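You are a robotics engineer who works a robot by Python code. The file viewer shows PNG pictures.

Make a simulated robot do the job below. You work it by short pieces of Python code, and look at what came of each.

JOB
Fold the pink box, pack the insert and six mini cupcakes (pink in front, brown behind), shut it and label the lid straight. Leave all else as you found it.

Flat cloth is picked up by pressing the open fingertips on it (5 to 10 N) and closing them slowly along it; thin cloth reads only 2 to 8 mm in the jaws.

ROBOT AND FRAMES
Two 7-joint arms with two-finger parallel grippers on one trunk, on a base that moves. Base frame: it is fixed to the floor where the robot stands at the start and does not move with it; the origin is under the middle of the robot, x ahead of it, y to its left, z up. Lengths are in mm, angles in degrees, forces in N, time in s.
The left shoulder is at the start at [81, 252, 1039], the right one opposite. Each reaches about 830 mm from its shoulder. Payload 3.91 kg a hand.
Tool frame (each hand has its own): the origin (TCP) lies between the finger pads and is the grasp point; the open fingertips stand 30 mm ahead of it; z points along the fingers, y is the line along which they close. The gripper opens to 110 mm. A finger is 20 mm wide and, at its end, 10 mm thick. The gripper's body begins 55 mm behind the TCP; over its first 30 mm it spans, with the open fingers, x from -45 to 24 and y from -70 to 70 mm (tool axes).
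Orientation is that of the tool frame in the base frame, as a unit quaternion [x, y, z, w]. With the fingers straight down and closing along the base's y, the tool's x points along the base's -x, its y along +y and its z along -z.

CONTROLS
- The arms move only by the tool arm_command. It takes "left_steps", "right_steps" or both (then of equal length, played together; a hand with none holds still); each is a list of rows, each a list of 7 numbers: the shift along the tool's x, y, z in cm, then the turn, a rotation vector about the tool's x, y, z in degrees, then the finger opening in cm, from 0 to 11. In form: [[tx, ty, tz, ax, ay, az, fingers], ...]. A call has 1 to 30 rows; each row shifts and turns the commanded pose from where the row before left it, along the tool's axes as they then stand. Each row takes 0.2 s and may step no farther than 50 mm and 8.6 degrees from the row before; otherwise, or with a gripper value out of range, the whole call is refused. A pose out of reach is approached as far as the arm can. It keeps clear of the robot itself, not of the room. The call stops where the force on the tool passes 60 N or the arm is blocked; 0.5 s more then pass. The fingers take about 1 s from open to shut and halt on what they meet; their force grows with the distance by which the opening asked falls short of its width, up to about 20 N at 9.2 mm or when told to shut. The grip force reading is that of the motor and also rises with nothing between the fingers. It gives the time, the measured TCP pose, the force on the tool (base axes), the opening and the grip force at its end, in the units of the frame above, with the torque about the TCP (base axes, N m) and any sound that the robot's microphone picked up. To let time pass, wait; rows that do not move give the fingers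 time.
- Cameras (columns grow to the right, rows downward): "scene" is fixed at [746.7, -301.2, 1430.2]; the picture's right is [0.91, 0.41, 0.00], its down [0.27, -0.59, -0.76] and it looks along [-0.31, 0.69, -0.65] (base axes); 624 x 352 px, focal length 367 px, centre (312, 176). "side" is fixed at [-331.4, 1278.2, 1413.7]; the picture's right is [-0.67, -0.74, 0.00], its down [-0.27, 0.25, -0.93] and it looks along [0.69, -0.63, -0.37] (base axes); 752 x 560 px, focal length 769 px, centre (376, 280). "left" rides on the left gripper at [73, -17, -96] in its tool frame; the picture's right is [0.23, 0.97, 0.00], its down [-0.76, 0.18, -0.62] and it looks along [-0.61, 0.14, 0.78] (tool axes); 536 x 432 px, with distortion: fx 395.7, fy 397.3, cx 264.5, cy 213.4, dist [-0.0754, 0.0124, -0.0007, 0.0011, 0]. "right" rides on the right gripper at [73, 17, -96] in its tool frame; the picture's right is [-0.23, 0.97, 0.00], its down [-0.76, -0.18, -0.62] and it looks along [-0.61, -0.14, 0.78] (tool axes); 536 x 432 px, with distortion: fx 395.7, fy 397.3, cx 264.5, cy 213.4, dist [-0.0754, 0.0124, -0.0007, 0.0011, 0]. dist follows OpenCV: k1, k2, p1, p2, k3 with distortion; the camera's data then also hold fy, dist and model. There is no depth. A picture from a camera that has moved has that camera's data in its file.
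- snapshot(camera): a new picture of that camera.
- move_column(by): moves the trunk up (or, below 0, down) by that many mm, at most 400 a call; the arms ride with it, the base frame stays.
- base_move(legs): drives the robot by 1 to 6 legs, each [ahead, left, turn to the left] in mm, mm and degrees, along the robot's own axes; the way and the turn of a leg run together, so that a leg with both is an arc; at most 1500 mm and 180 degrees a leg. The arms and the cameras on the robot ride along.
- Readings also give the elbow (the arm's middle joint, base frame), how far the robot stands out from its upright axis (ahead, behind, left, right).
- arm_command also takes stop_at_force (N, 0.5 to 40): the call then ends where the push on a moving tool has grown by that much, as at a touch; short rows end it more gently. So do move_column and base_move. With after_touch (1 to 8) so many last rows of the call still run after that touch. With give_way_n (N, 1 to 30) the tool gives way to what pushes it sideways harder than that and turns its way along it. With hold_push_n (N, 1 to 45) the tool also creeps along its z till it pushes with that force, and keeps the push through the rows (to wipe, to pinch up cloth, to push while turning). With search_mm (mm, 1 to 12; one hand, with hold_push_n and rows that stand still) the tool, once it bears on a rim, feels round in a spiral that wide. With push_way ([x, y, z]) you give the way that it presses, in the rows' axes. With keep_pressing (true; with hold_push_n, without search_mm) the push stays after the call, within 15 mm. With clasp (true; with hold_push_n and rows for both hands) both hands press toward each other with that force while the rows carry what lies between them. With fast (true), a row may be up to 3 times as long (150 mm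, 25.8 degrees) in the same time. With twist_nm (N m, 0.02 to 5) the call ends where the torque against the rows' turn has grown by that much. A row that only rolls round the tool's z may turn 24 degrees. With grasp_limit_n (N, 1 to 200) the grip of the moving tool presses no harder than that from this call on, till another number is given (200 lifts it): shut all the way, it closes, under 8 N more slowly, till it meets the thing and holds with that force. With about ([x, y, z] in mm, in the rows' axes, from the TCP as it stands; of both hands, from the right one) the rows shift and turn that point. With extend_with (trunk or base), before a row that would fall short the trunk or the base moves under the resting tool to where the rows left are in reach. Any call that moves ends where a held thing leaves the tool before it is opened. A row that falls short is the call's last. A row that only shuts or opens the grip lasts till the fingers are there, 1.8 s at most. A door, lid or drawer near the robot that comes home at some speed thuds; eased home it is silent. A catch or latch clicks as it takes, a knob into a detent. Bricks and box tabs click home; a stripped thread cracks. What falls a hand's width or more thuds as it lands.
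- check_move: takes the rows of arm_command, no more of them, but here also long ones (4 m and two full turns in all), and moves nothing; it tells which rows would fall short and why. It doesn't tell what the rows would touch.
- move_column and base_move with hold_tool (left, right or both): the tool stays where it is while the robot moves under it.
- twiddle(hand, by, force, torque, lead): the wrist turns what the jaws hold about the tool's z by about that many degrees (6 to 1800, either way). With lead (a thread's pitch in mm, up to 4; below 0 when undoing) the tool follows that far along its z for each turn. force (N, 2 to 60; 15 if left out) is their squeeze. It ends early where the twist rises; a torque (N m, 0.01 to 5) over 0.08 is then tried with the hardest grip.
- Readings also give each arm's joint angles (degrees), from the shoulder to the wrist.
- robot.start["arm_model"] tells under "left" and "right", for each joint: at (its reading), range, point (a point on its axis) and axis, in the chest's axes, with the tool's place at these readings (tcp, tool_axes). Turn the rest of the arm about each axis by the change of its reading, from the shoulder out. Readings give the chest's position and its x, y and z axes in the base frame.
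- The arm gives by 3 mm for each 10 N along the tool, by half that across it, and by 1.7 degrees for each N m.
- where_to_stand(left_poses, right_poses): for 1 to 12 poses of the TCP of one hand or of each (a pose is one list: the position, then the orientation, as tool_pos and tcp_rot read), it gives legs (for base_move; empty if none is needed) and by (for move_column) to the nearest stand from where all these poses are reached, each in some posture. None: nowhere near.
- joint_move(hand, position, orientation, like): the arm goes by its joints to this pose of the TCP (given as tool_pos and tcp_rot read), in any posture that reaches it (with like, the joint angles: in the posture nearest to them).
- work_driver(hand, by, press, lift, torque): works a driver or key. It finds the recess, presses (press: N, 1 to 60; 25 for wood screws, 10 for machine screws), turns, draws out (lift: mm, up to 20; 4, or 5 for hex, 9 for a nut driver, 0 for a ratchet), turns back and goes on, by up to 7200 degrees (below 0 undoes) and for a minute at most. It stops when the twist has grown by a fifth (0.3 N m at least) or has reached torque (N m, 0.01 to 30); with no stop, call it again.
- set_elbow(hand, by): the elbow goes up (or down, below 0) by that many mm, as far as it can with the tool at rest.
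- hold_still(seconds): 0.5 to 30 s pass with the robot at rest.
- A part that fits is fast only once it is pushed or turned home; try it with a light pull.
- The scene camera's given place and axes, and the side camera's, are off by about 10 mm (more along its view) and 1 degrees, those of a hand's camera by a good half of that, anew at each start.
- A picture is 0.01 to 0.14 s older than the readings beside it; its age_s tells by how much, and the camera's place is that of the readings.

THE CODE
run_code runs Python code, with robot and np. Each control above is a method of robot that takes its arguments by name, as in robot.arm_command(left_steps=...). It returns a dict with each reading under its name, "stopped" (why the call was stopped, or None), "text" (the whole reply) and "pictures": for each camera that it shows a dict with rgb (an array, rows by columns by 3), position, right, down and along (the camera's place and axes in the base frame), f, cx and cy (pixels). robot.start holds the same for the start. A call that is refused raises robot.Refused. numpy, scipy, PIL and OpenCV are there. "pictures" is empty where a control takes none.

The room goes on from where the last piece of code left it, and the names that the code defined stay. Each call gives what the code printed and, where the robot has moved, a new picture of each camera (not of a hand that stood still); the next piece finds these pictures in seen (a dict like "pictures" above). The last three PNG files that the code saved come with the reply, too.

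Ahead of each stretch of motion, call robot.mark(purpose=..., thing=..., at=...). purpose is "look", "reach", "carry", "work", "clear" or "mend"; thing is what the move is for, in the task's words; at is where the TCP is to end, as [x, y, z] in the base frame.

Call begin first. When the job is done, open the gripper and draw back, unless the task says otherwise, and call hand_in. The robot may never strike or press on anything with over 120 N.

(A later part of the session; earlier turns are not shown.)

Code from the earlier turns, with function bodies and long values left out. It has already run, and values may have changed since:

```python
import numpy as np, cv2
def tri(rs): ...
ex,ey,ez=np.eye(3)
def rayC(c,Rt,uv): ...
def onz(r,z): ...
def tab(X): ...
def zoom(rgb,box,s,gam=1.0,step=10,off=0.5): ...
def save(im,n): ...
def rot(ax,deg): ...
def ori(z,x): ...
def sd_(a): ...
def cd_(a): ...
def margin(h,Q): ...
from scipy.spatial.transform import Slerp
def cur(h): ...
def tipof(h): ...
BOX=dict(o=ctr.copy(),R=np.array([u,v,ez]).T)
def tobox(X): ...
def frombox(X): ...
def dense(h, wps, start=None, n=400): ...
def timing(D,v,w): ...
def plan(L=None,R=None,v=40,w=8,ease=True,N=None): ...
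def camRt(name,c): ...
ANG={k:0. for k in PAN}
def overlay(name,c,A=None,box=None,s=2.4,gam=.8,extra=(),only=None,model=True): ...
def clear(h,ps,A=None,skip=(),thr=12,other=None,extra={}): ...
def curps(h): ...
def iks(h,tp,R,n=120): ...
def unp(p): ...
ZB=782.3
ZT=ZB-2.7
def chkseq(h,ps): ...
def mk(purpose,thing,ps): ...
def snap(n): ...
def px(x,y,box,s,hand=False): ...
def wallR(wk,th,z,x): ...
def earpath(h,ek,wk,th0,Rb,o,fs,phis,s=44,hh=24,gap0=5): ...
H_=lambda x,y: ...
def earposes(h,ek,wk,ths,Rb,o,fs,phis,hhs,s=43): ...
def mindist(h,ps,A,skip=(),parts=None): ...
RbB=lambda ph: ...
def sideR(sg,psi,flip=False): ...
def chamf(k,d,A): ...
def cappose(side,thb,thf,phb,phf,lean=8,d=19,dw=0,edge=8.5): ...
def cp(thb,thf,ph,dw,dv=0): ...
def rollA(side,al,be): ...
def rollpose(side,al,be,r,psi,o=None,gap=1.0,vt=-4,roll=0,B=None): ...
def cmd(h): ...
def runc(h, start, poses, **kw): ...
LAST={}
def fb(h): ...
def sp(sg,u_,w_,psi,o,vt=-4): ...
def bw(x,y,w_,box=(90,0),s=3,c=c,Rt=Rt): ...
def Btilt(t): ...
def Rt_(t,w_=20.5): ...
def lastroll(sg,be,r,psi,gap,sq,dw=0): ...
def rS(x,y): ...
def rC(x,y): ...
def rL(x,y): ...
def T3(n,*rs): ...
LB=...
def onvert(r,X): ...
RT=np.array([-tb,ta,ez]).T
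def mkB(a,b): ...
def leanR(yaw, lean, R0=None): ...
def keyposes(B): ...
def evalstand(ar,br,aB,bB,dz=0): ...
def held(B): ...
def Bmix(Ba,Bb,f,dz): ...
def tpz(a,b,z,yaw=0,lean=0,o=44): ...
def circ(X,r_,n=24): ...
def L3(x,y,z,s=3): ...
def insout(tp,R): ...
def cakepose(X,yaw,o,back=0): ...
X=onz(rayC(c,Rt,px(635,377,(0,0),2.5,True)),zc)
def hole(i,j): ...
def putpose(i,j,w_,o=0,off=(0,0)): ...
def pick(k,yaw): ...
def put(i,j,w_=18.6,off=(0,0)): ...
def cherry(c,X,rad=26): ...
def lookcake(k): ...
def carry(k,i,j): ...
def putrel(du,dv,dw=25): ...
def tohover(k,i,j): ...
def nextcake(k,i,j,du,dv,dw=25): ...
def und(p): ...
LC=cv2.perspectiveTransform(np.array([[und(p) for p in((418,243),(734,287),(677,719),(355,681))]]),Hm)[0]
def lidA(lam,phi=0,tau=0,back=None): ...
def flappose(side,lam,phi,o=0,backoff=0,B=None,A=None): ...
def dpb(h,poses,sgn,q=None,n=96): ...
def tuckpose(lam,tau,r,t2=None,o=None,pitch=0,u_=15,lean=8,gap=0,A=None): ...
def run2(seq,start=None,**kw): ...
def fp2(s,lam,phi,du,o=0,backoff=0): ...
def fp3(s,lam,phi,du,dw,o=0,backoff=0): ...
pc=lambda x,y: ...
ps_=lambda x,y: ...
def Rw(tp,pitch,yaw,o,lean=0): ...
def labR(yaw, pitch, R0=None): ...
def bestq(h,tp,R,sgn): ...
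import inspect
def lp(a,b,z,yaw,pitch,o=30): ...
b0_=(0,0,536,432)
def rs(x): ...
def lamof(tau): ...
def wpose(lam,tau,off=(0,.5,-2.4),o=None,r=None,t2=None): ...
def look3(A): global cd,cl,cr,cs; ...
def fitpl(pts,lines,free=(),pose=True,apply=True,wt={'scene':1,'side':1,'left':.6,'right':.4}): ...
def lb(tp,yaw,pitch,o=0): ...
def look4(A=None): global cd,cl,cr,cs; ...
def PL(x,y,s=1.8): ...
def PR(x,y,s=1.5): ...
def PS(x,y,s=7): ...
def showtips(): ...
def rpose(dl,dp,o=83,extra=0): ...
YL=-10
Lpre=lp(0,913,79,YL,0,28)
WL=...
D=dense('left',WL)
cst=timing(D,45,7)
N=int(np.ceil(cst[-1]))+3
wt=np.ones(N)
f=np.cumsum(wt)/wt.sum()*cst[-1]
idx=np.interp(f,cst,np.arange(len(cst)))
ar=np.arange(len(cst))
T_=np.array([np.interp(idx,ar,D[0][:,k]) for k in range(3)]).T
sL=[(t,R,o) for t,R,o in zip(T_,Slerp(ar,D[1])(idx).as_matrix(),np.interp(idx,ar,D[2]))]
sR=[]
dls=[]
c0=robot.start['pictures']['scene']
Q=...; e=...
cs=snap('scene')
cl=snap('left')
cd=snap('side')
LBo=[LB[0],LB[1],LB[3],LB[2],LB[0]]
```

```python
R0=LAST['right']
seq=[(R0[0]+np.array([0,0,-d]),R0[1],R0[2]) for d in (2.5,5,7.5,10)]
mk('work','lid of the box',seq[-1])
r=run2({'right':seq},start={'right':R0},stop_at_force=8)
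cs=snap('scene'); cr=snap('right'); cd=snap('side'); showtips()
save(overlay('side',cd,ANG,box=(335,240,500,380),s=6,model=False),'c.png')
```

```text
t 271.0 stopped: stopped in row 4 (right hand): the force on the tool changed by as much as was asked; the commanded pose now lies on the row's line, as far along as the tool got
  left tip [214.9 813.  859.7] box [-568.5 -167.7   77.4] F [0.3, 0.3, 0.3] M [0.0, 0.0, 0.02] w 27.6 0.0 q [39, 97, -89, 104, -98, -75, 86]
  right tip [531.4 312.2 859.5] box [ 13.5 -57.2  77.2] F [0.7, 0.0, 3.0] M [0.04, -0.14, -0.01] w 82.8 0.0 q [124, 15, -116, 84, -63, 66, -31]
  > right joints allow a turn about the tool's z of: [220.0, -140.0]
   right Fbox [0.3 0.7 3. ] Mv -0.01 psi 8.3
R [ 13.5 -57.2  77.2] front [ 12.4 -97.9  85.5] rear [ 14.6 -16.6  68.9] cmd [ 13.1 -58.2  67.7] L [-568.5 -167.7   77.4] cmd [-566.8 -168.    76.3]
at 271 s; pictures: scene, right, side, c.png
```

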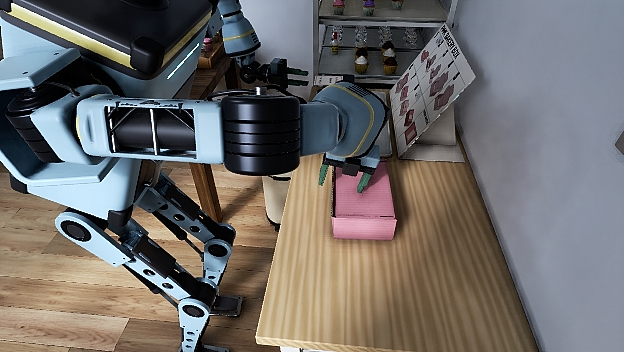

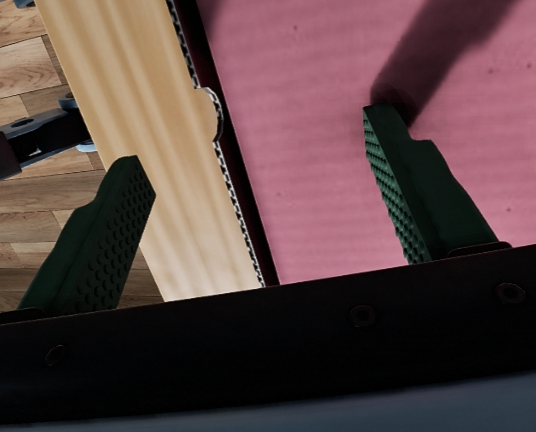

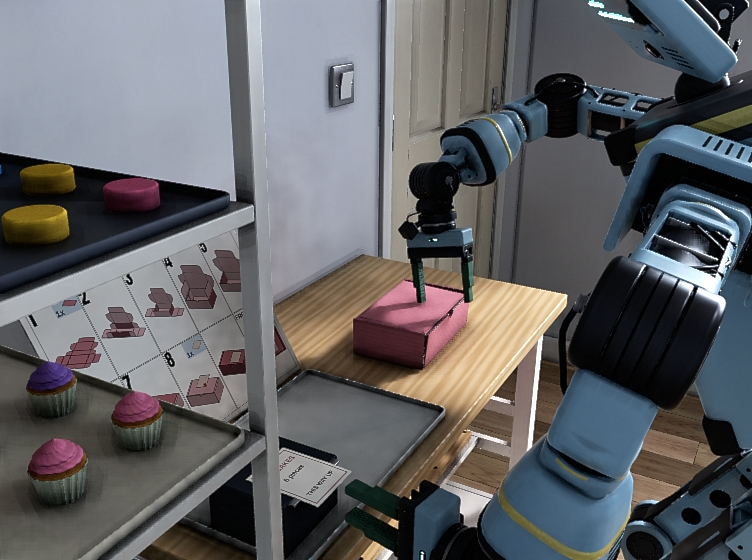

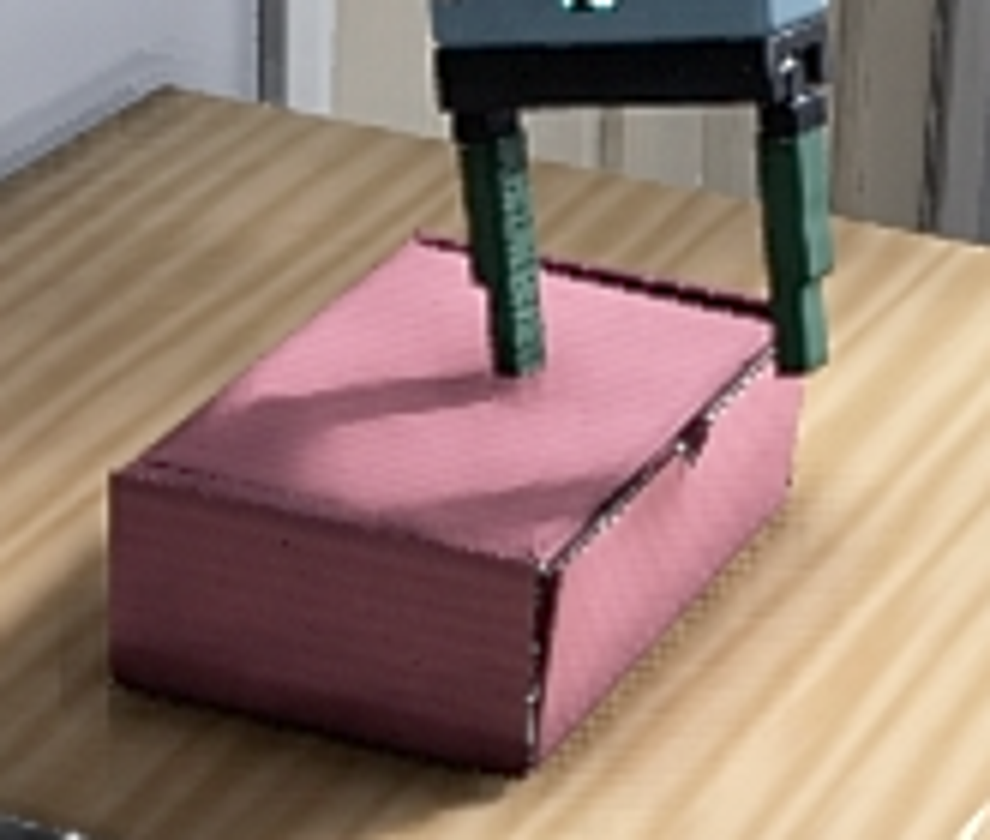

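```python
def rv(u,v,w,o=1,pitch=0,lean=0): return (frombox((u,v,w)),BOX['R']@rot(ex,pitch)@ori((-sd_(lean),0,-cd_(lean)),(-1,0,0)),o)
Lg=lp(43,904,78,YL,0,22)
Rc=curps('right')
Rwait=rv(19,38,135,1)
pl=plan(L=[Lg],R=[(Rc[0]+[0,0,22],Rc[1],78),Rwait],v=22,w=8)
print(len(pl['left']),chkseq('right',pl['right']),chkseq('left',pl['left']))
print([np.round(tobox(p[0]+p[1][:,1]*p[2]/2),0).tolist() for p in pl['right']])
mk('reach','label on the dispenser',Lg)
r=run2(pl,start={'left':LAST['left']})
cs=snap('scene'); cl=snap('left'); cr=snap('right'); cd=snap('side'); showtips(); print(tab(tipof('left')),tipof('left')[2]-ZT)
ANG.update(lidA(91,88,85,back=90))
save(overlay('right',cr,ANG,s=1.8,only=('lid','outR','front','outL')),'a.png')
save(overlay('left',cl,ANG,s=1.8,model=False,extra=[LBo]),'b.png')
save(np.hstack([overlay('side',cd,ANG,box=(335,240,500,380),s=4,model=False),overlay('side',cd,ANG,box=(240,420,380,560),s=4,model=False)]),'c.png')
```

```text
8 every row is in reach every row is in reach
[[15.0, -17.0, 79.0], [14.0, -21.0, 98.0], [15.0, -19.0, 115.0], [15.0, -9.0, 124.0], [16.0, 3.0, 130.0], [17.0, 17.0, 133.0], [18.0, 31.0, 135.0], [19.0, 38.0, 135.0]]
t 273.0 stopped: None
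  left tip [260.2 818.2 857.2] box [-556.8 -123.7   74.9] F [0.2, 0.8, 0.3] M [-0.03, -0.03, 0.01] w 22.3 0.1 q [42, 94, -84, 103, -97, -68, 85]
  right tip [621.2 342.2 915.4] box [ 18.5  37.3 133.1] F [-0.2, -0.5, -0.4] M [0.03, 0.0, 0.01] w 0.0 16.0 q [128, 6, -115, 66, -68, 74, -39]
  > left joints allow a turn about the tool's z of: [250.0, -80.0]
  > right joints allow a turn about the tool's z of: [220.0, -130.0]
   left Fbox [-0.7  0.5  0.3] Mv -0.04 psi -90.6
   right Fbox [ 0.4 -0.4 -0.4] Mv 0.03 psi 0.3
R [ 18.5  37.3 133.1] front [ 18.5  36.8 133.1] rear [ 18.5  37.8 133.1] cmd [ 19.  38. 135.] L [-556.8 -123.7   74.9] cmd [-555.8 -125.5   75.3]
[ 44.7 905.1 857.2] 77.568954480441
at 273 s; pictures: scene, right, left, side, a.png, b.png, c.png
```

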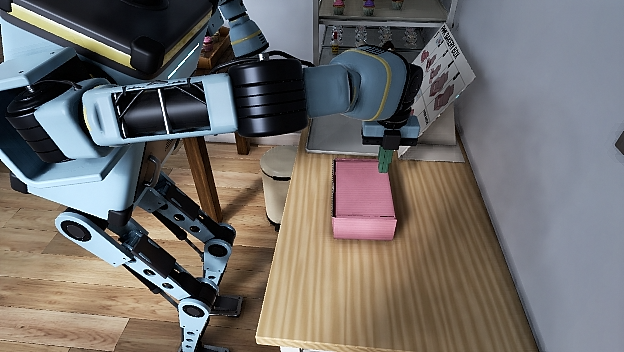

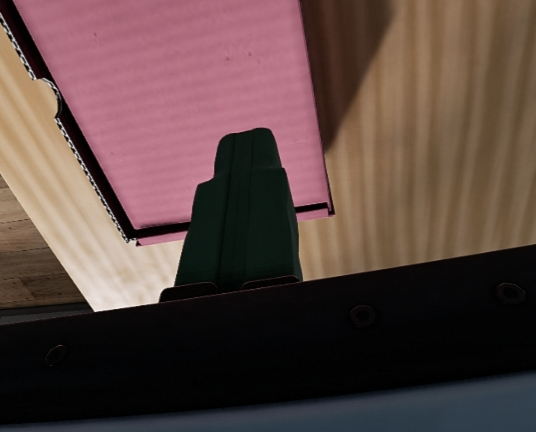

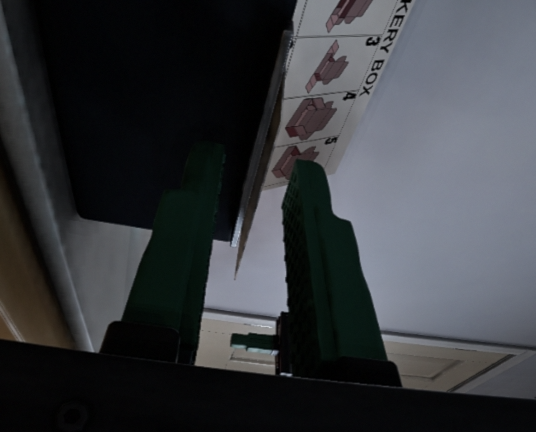

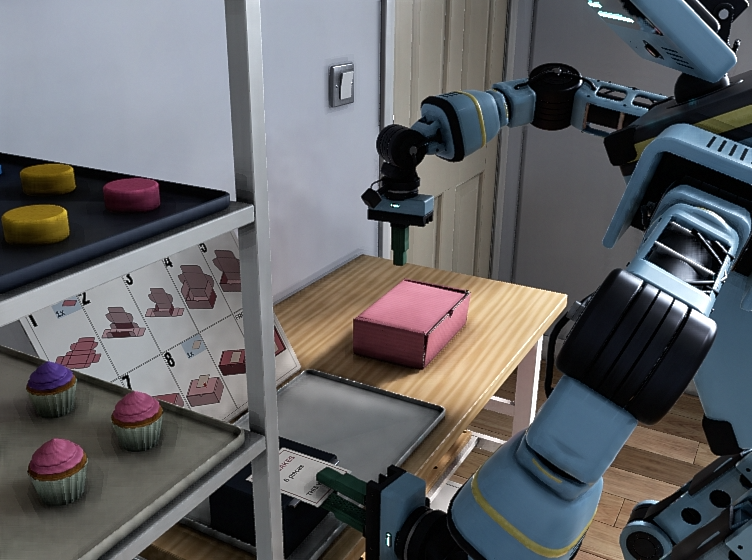

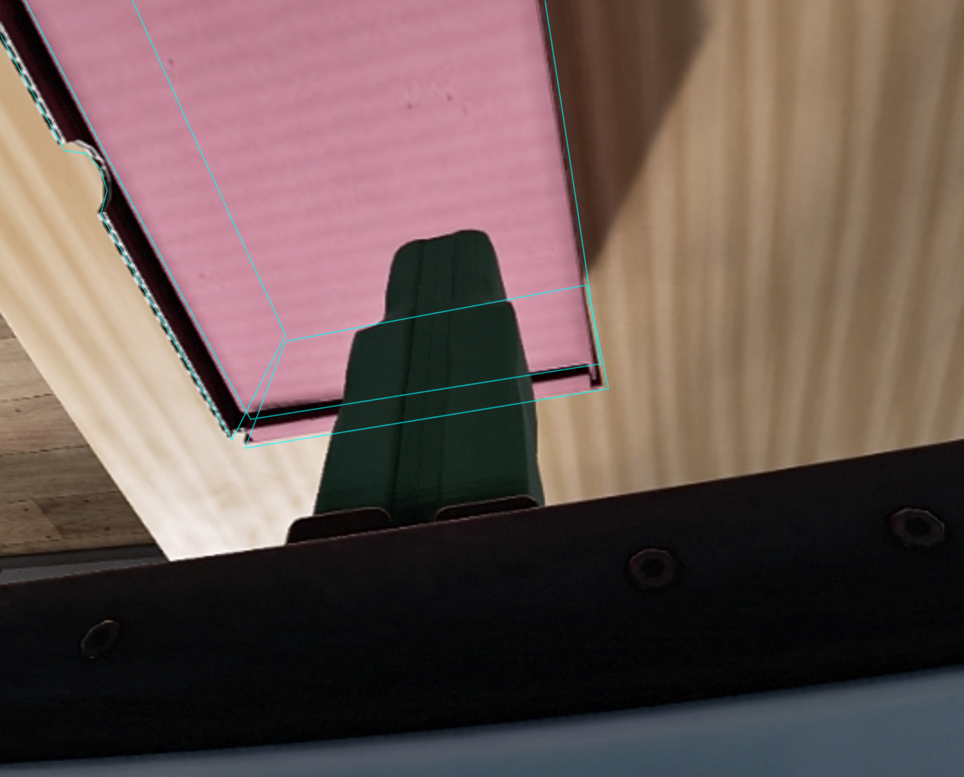

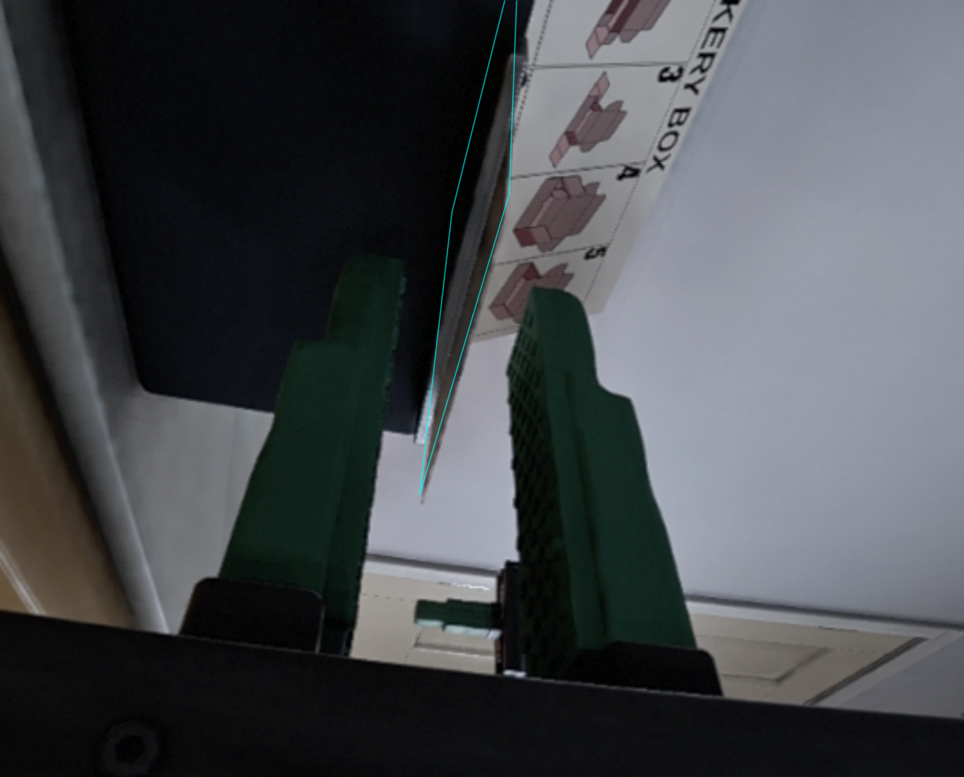

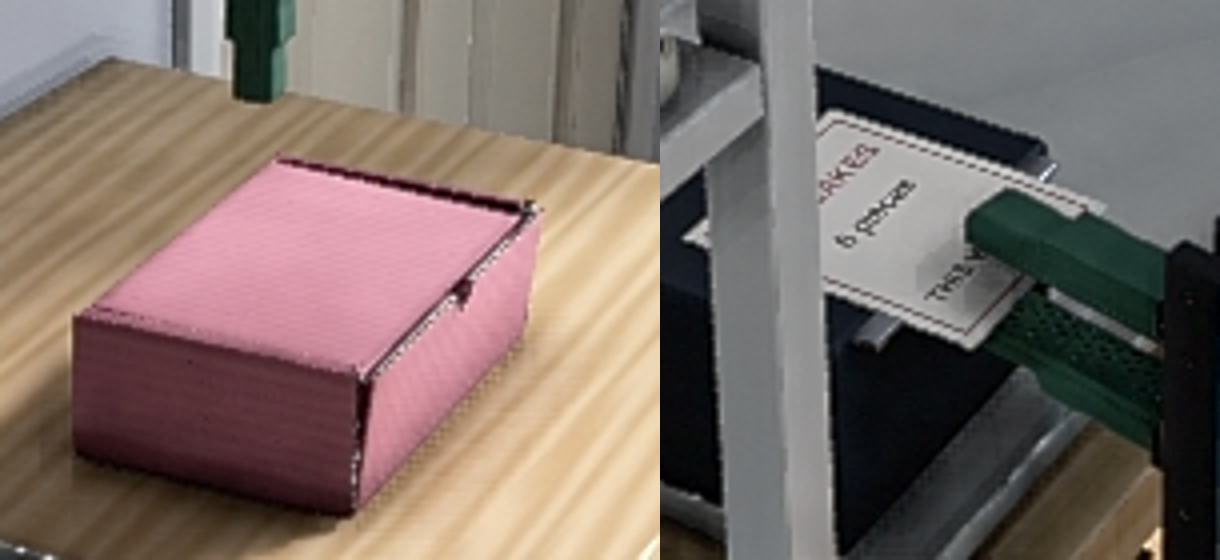

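```python
mk('reach','label on the dispenser',Lg)
Lg2=(Lg[0]+[0,0,1],Lg[1],0)
r=run2({'left':[Lg2]},start={'left':LAST['left']},still=3)
G0=curps('left'); print(tab(G0[0]),G0[0][2]-ZT,RT.T@G0[1])
cdg=snap('side'); clg=snap('left')
seq=[lp(43-d,904,79+z,YL,0,0) for d,z in [(3,2),(7,5),(11,10),(14,16)]]
mk('carry','label',seq[-1])
r=run2({'left':seq},start={'left':Lg2},stop_at_force=8)
cl=snap('left'); cd=snap('side')
save(np.hstack([overlay('side',cdg,ANG,box=(240,420,380,560),s=4,model=False),overlay('side',cd,ANG,box=(240,420,380,560),s=4,model=False)]),'c.png')
save(np.hstack([overlay('left',clg,ANG,s=1.2,model=False),overlay('left',cl,ANG,s=1.2,model=False)]),'b.png')
```

```text
t 274.1 stopped: None
  left tip [258.8 818.5 859.1] box [-557.6 -124.9   76.8] F [-0.2, -0.8, 2.1] M [-0.02, -0.11, 0.06] w 0.3 19.7 q [42, 94, -84, 102, -97, -68, 85]
  right tip [621.  343.  914.4] box [ 17.7  37.4 132.1] F [0.3, -1.0, -0.8] M [0.03, 0.0, 0.03] w 0.0 16.1 q [128, 6, -115, 66, -68, 74, -39]
  > left joints allow a turn about the tool's z of: [250.0, -80.0]
   left Fbox [ 0.7 -0.5  2.1] Mv -0.06 psi -92.2
[ 43.6 905.8 859.1] 79.54853043827848 [[-1.   0.   0.2]
 [ 0.2 -0.   1. ]
 [ 0.   1.   0. ]]
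t 275.4 stopped: None
  left tip [245.5 813.4 875.2] box [-557.7 -139.1   92.9] F [0.0, -0.9, -0.4] M [0.01, -0.06, -0.02] w 0.3 19.2 q [41, 98, -85, 106, -97, -69, 85]
  right tip [621.  343.2 914.4] box [ 17.6  37.5 132.1] F [0.0, 0.0, -0.3] M [-0.01, -0.02, -0.04] w 0.0 15.3 q [128, 6, -115, 66, -68, 74, -39]
  > left joints allow a turn about the tool's z of: [250.0, -80.0]
   left Fbox [ 0.8 -0.3 -0.4] Mv -0.01 psi -89.8
at 275 s; pictures: scene, left, side, c.png, b.png
```

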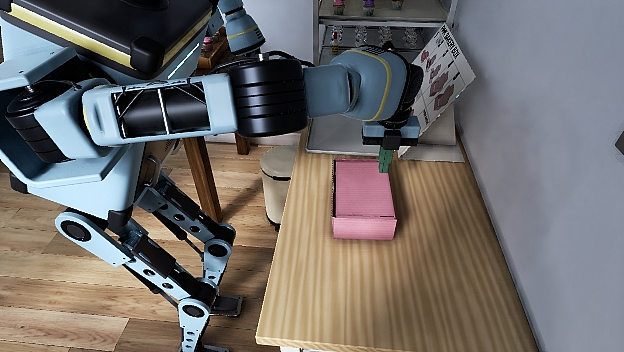

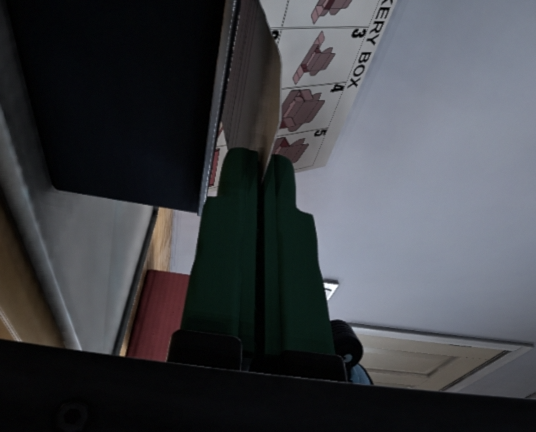

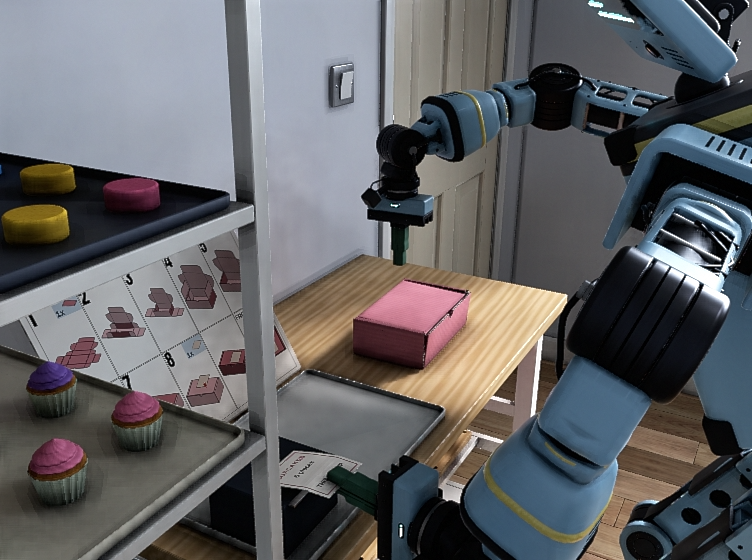

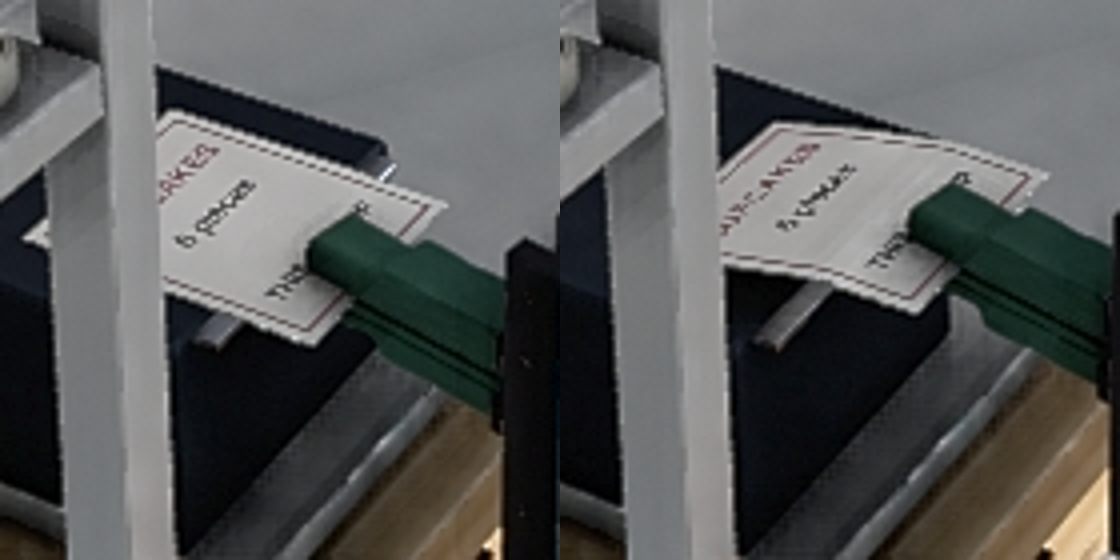

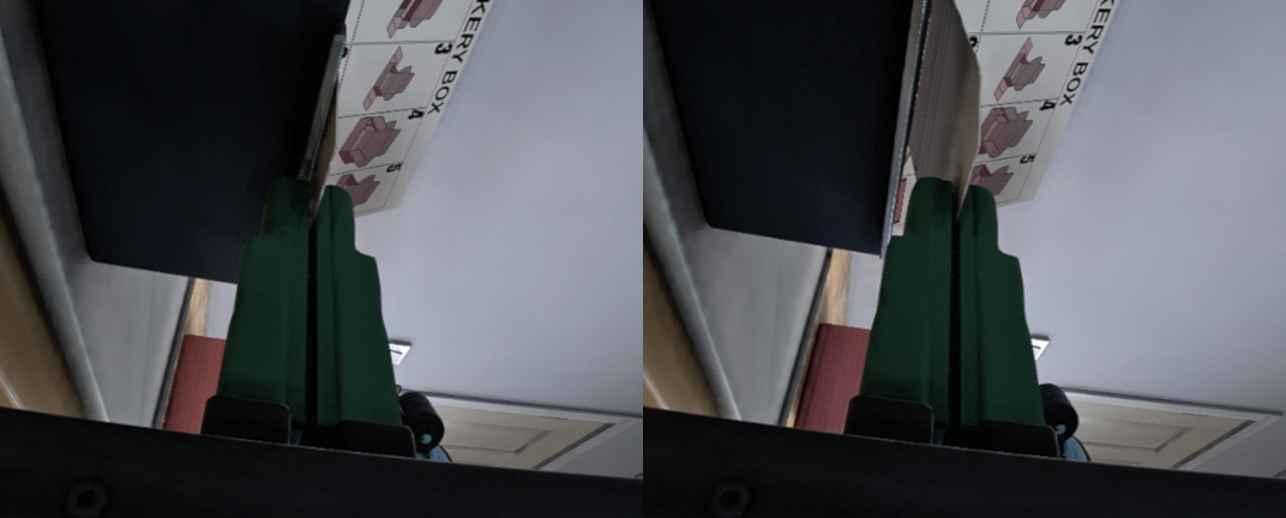

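```python
WL=[lp(28,898,118,YL,0,0),lp(50,840,130,-14,0,0),lp(110,730,130,-16,0,0),lp(148,620,130,-12,0,0),lp(158,535,130,-8,0,0)]
pl=plan(L=WL,v=40,w=6)
Q=dpb('left',pl['left'],-1); print([int(margin('left',q)) for q in Q]); ck=chkseq('left',pl['left']); print(ck)
if ck.startswith('every'):
    mk('carry','label',WL[-1])
    r=run2(pl,start={'left':LAST['left']},still=1)
    cs=snap('scene'); cl=snap('left'); cd=snap('side'); cr=snap('right')
    save(zoom(cd['rgb'],(330,240,510,420),5,step=10,off=0),'c.png')
    save(zoom(cs['rgb'],(290,80,410,200),7,step=10,off=0),'a.png')
    save(zoom(cl['rgb'],(0,0,536,400),1.8,gam=.7,step=20),'b.png')
```

```text
[34, 28, 25, 22, 20, 18, 16, 15, 14, 14, 15, 16]
every row is in reach
t 278.1 stopped: None
  left tip [487.  506.1 907.4] box [-183.2  -27.4  125.1] F [0.7, -0.2, -0.6] M [-0.01, 0.02, 0.01] w 0.3 18.6 q [56, 49, -75, 127, -50, -66, 2]
  right tip [621.1 343.1 914.1] box [ 17.7  37.5 131.8] F [0.3, 0.5, 0.4] M [0.01, 0.01, -0.01] w 0.0 16.1 q [129, 6, -116, 66, -66, 74, -39]
  > left joints allow a turn about the tool's z of: [210.0, -270.0]
   left Fbox [ 0.4  0.6 -0.6] Mv -0.00 psi -89.2
at 278 s; pictures: scene, left, side, c.png, a.png, b.png
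```

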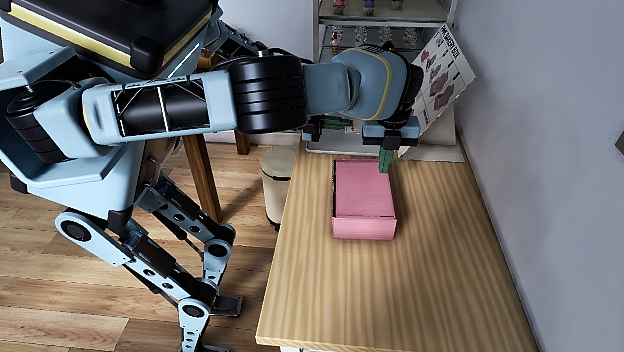

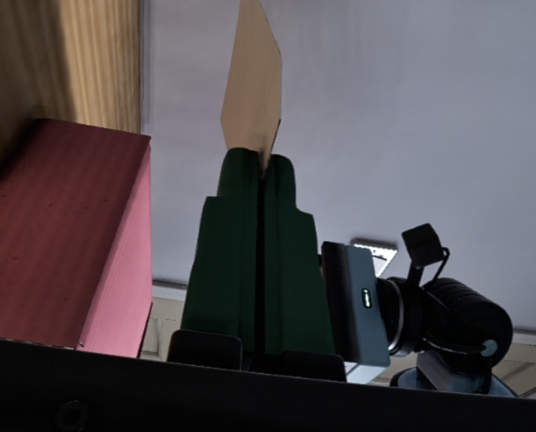

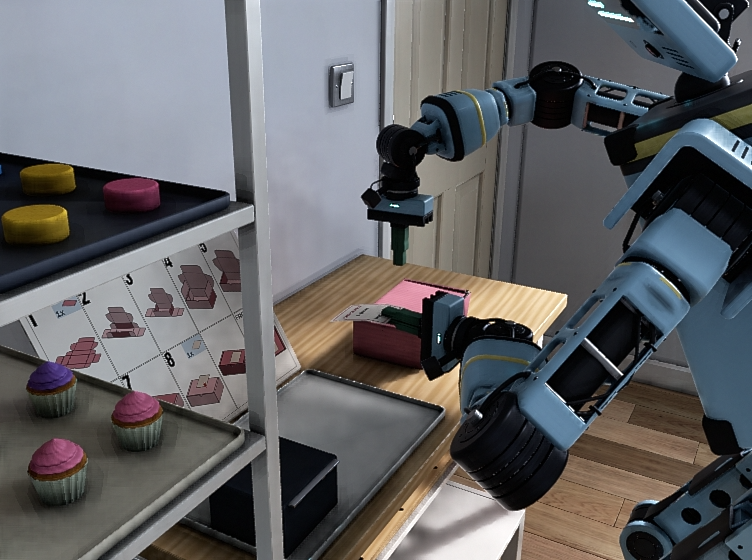

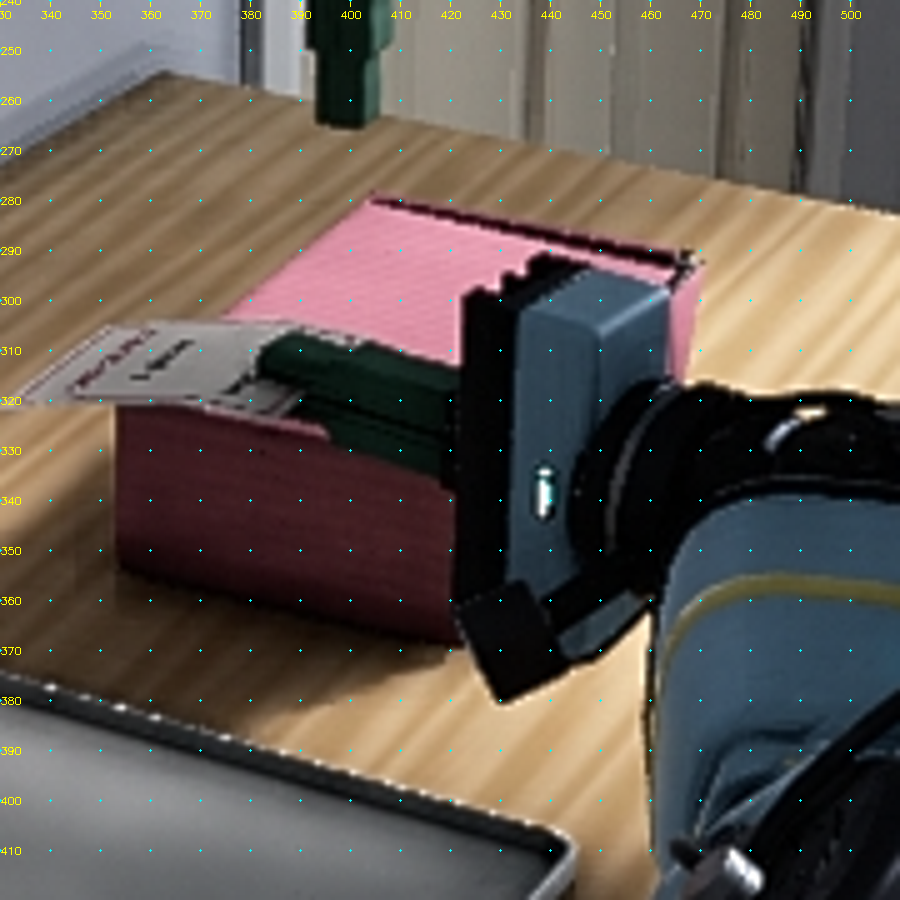

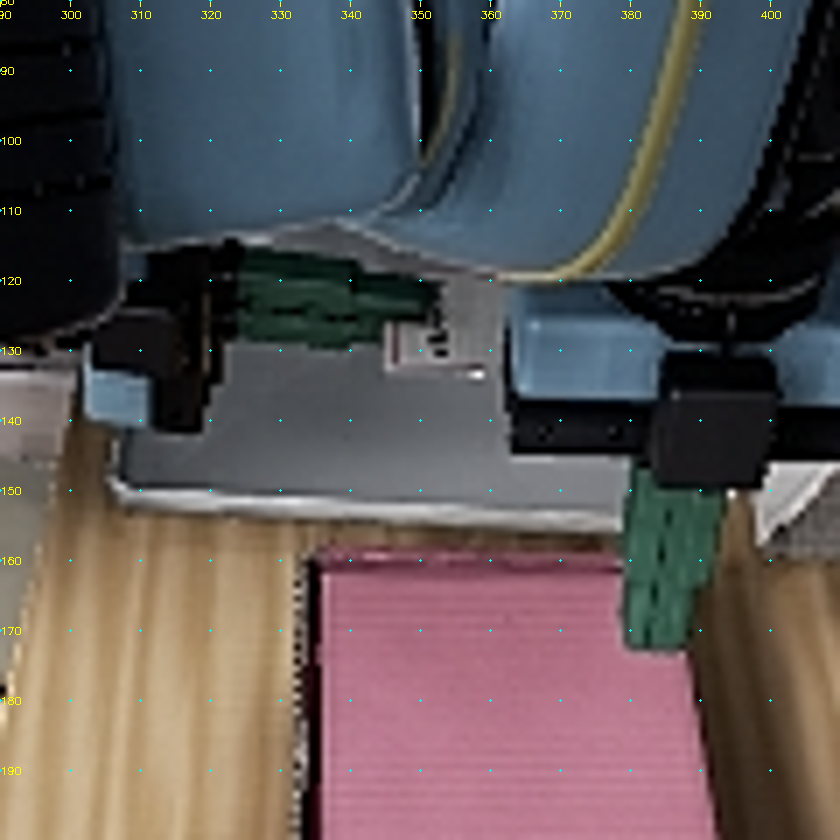

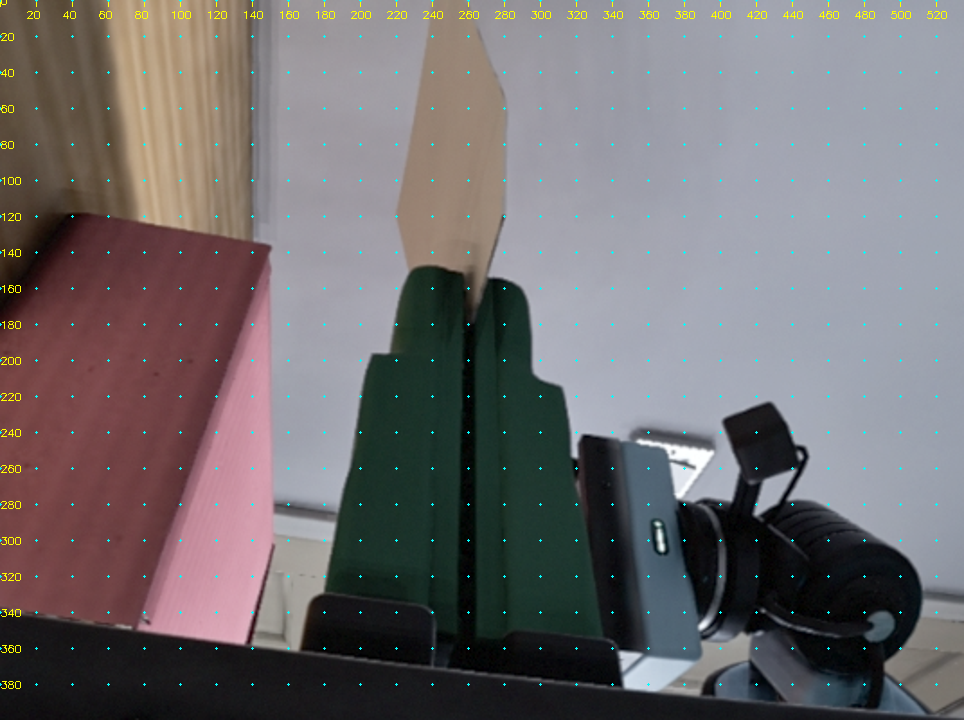

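```python
Lh=lb((18.5,-35.5,105),YL,0,0)
pl=plan(L=[lb((-70,-33,119),YL,0,0),Lh],v=35,w=6)
print(chkseq('left',pl['left']))
mk('carry','label',Lh)
r=run2(pl,start={'left':LAST['left']},still=2)
cs=snap('scene'); cl=snap('left'); cd=snap('side'); cr=snap('right')
LT=frombox(np.c_[np.array(LC)[[0,1,2,3,0]],np.full(5,68.5)])
save(overlay('right',cr,ANG,s=2,only=('lid',),extra=[LT]),'a.png')
save(overlay('left',cl,ANG,s=1.8,only=('lid',),extra=[LT]),'b.png')
save(zoom(cd['rgb'],(345,240,505,380),6,step=10,off=0),'c.png')
```

```text
every row is in reach
t 279.9 stopped: None
  left tip [554.1 317.5 884.8] box [ 16.9 -34.2 102.5] F [0.0, -0.3, -0.4] M [0.02, 0.0, 0.01] w 0.3 19.5 q [58, 13, -80, 105, -54, -76, -8]
  right tip [620.9 343.4 914.2] box [ 17.3  37.5 131.9] F [0.4, -0.3, 0.2] M [-0.01, -0.03, 0.01] w 0.0 15.3 q [129, 6, -116, 66, -66, 74, -39]
  > left joints allow a turn about the tool's z of: [230.0, -200.0]
   left Fbox [ 0.3 -0.1 -0.4] Mv 0.02 psi -89.5
at 280 s; pictures: scene, left, side, a.png, b.png, c.png
```

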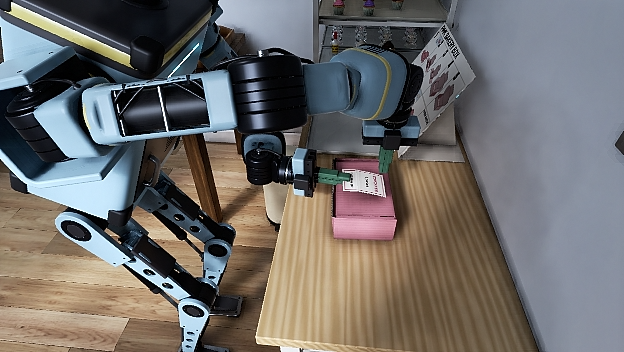

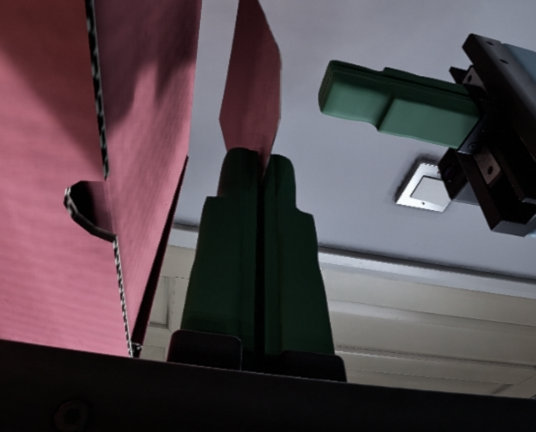

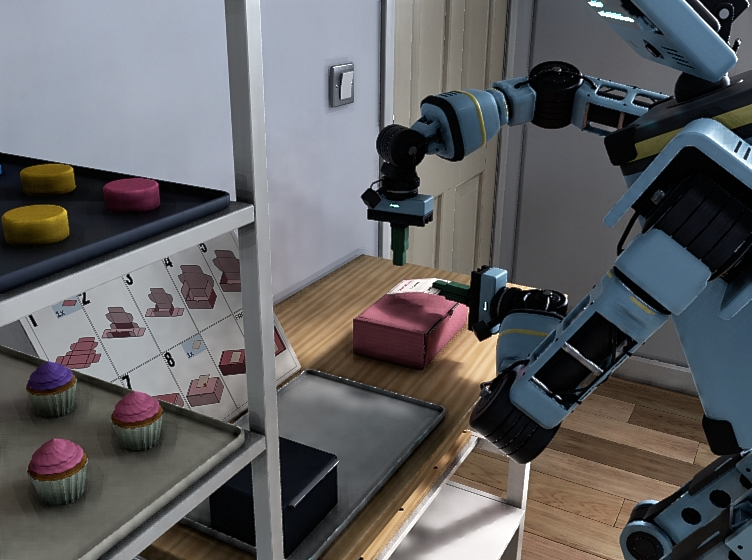

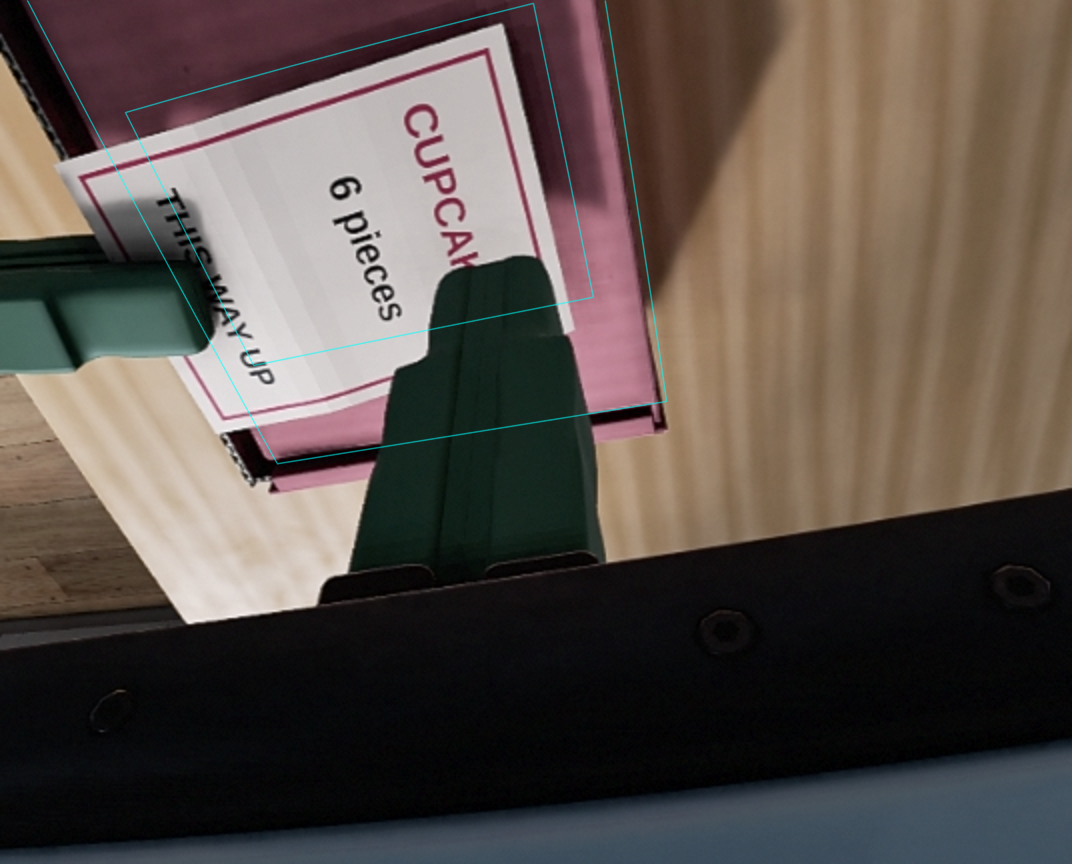

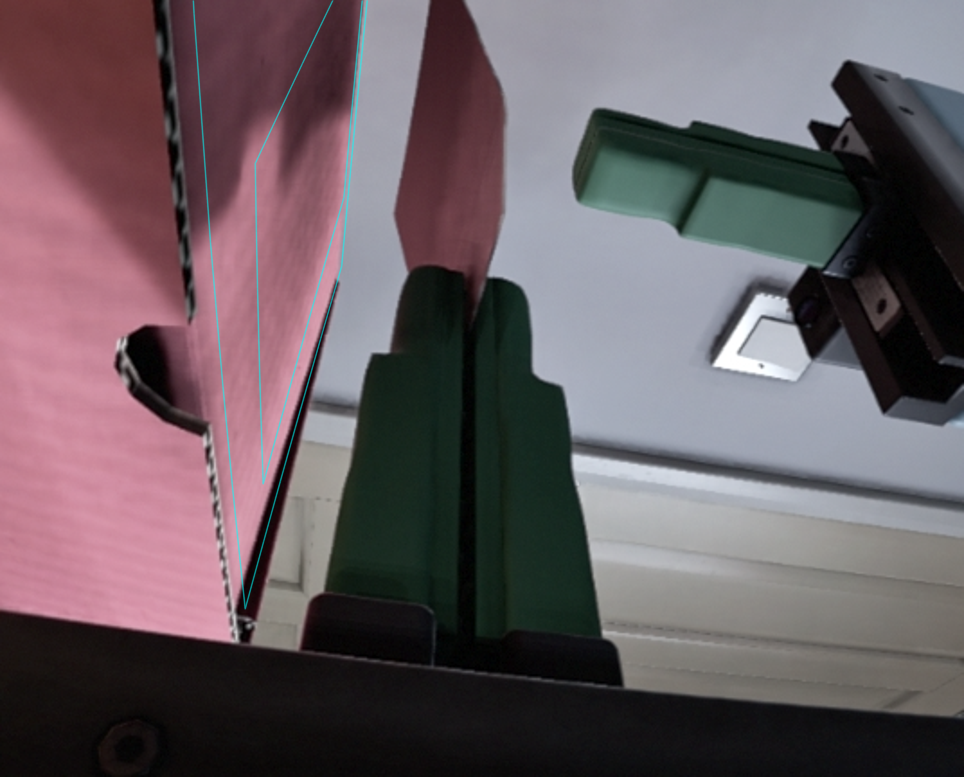

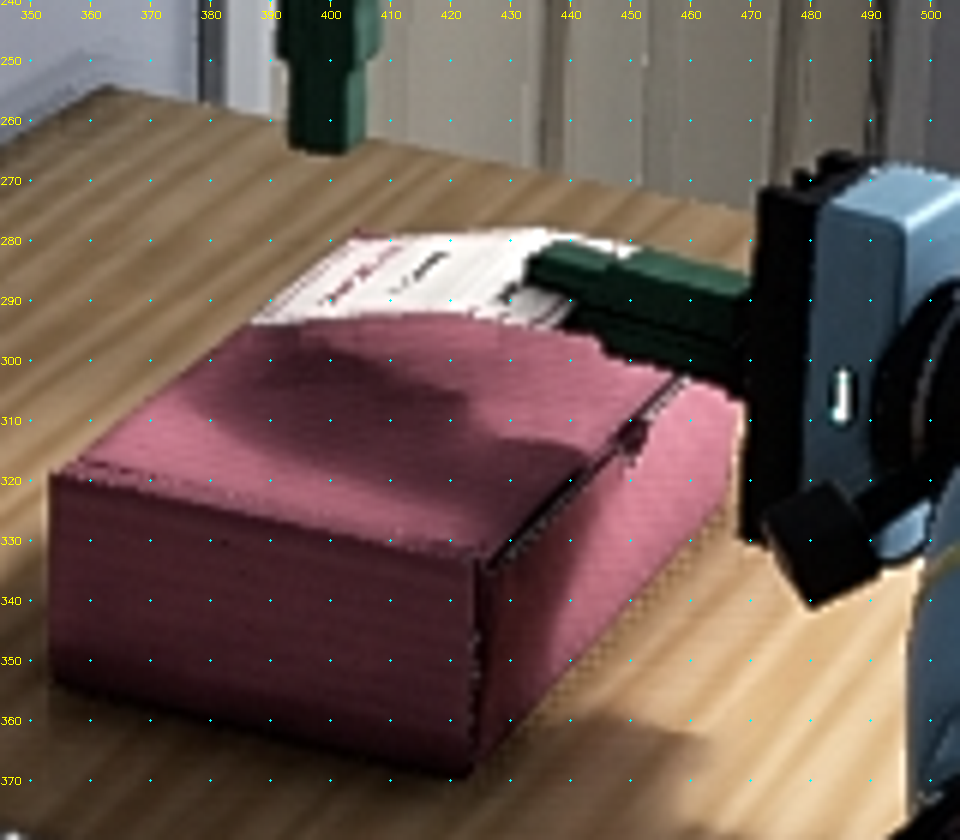

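```python
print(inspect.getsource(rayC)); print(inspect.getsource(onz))
def refine(img,p0,p1,n=25,rad=4):
    g=img.astype(np.float32); p0=np.array(p0,float); p1=np.array(p1,float); t=(p1-p0)/np.linalg.norm(p1-p0); nn=np.array([-t[1],t[0]]); out=[]
    for f in np.linspace(0,1,n):
        c=p0+f*(p1-p0); s=np.arange(-rad,rad+.01,.25); X=(c[0]+s*nn[0]).astype(np.float32)[None]; Y=(c[1]+s*nn[1]).astype(np.float32)[None]
        pr=cv2.remap(g,X,Y,cv2.INTER_LINEAR)[0]; d=np.linalg.norm(np.diff(pr,axis=0),axis=1); d=np.convolve(d,np.ones(5)/5,'same'); j=d.argmax(); k=slice(max(j-4,0),j+5); sm=(s[:-1]+.125)
        out.append(c+nn*(d[k]@sm[k]/d[k].sum()))
    return np.array(out)
def lineon(name,c,p0,p1,w,rad=3):
    U=refine(c['rgb'],p0,p1,rad=rad); X=np.array([BOX['R'].T@(onz(rayC(name,c,u),ZB+w)-BOX['o']) for u in U])[:,:2]
    m=X.mean(0); d=np.linalg.svd(X-m)[2][0]; res=(X-m)@[-d[1],d[0]]; k=np.abs(res)<2.5*np.median(np.abs(res))+.05; X=X[k]; m=X.mean(0); d=np.linalg.svd(X-m)[2][0]
    ang=(np.degrees(np.arctan2(d[1],d[0]))+45)%90-45
    return 'mid %s ang %.2f len %.0f rms %.2f'%(m.round(1),ang,np.ptp(X@d),((X-m)@[-d[1],d[0]]).std())
P2=lambda x,y:px(x,y,b0_,2,True)
for nm,a,b,w in [('lab near',P2(58,170),P2(98,236),102.5),('lab near2',P2(172,360),P2(213,428),102.5),('lab far',P2(504,32),P2(552,240),84),('ridge',P2(30,5),P2(96,134),66),('hinge',P2(597,10),P2(650,390),69),('lid right',P2(285,458),P2(368,445),66.5),('lid right2',P2(600,411),P2(645,404),69)]:
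    print(nm,lineon('right',cr,a,b,w))
for nm,uv,w in [('NL',P2(55,164),102.5),('NR',P2(216,433),102.5),('FL',P2(502,23),84),('FR',P2(574,330),84),('lid FR',P2(268,461),66),('lid BR',P2(652,402),69)]:
    print(nm,tobox(onz(rayC('right',cr,uv),ZB+w)))
X,e=tri([rayC('right',cr,P2(574,330)),rayC('left',cl,PL(394,215))]); print('FR tri',tobox(X),e)
X,e=tri([rayC('right',cr,P2(502,23)),rayC('side',cd,px(245,324,(345,240),6))]); print('FL tri',tobox(X),e)
print((BOX['R'].T@cur('left')[1]).round(3).tolist())
```

```text
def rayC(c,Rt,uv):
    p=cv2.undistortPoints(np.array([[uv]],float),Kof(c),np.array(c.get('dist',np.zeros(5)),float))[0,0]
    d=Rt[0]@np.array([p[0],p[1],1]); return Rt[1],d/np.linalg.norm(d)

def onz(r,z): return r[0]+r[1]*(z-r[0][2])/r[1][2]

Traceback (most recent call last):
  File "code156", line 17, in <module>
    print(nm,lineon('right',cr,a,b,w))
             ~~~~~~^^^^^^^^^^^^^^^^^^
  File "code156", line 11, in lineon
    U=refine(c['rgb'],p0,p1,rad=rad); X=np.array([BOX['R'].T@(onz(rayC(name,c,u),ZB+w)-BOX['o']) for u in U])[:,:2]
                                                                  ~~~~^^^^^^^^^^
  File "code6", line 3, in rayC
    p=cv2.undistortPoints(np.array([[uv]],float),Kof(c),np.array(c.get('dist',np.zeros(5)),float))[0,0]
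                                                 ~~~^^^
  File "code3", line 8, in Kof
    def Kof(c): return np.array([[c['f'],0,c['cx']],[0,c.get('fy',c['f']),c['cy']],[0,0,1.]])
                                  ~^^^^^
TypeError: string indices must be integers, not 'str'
at 280 s; pictures: none, as the robot has not moved
```

```python
def ry(name,c,uv): return rayC(c,camRt(name,c),np.array(uv,float)+(0 if 'dist' in c else 0))
def lineon(name,c,p0,p1,w,rad=3):
    U=refine(c['rgb'],p0,p1,rad=rad); X=np.array([BOX['R'].T@(onz(ry(name,c,u),ZB+w)-BOX['o']) for u in U])[:,:2]
    m=X.mean(0); d=np.linalg.svd(X-m)[2][0]; res=(X-m)@[-d[1],d[0]]; k=np.abs(res)<2.5*np.median(np.abs(res))+.05; X=X[k]; m=X.mean(0); d=np.linalg.svd(X-m)[2][0]
    ang=(np.degrees(np.arctan2(d[1],d[0]))+45)%90-45
    return 'mid %s ang %.2f len %.0f rms %.2f'%(m.round(1),ang,np.ptp(X@d),((X-m)@[-d[1],d[0]]).std())
for nm,a,b,w in [('lab near',P2(58,170),P2(94,230),102.5),('lab near2',P2(174,364),P2(213,428),102.5),('lab far',P2(504,32),P2(552,240),84),('ridge',P2(30,5),P2(96,134),66),('hinge',P2(597,10),P2(650,390),69),('lid right',P2(285,458),P2(368,445),66.5),('lid right2',P2(600,411),P2(645,404),69)]:
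    print(nm,lineon('right',cr,a,b,w))
for nm,uv,w in [('NL',P2(55,164),102.5),('NR',P2(216,433),102.5),('FL',P2(502,23),84),('FR',P2(574,330),84),('lid FR',P2(268,461),66),('lid BR',P2(652,402),69)]:
    print(nm,tobox(onz(ry('right',cr,uv),ZB+w)))
X,e=tri([ry('right',cr,P2(574,330)),ry('left',cl,PL(394,215))]); print('FR tri',tobox(X),e)
X,e=tri([ry('right',cr,P2(502,23)),ry('side',cd,px(245,324,(345,240),6))]); print('FL tri',tobox(X),e)
print((BOX['R'].T@cur('left')[1]).round(3).tolist())
```

```text
lab near mid [-10.1 -51.4] ang -1.63 len 14 rms 0.48
lab near2 mid [ 43.5 -51. ] ang 1.59 len 21 rms 0.06
lab far mid [ 5.5 45.1] ang 0.68 len 48 rms 0.07
ridge mid [-30.6 -63.1] ang -1.01 len 31 rms 0.04
hinge mid [32.8 63.9] ang -0.45 len 106 rms 0.14
lid right mid [ 94.9 -43.2] ang -1.80 len 29 rms 0.19
lid right2 mid [96.4 53.2] ang -1.09 len 14 rms 0.12
NL [-18.5 -51.3 102.5]
NR [ 55.6 -50.5 102.5]
FL [-19.1  44.6  84. ]
FR [56.5 45.2 84. ]
lid FR [ 95.2 -64.4  66. ]
lid BR [95.7 62.2 69. ]
FR tri [55.9 45.4 84.6] [np.float64(0.26355854330838585), np.float64(0.2635585433083835)]
FL tri [-20.5  46.5  86. ] [np.float64(1.9808555000676278), np.float64(1.9808555000676)]
[[-0.984, 0.006, 0.177], [0.177, 0.0, 0.984], [0.006, 1.0, -0.001]]
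at 280 s; pictures: none, as the robot has not moved
```

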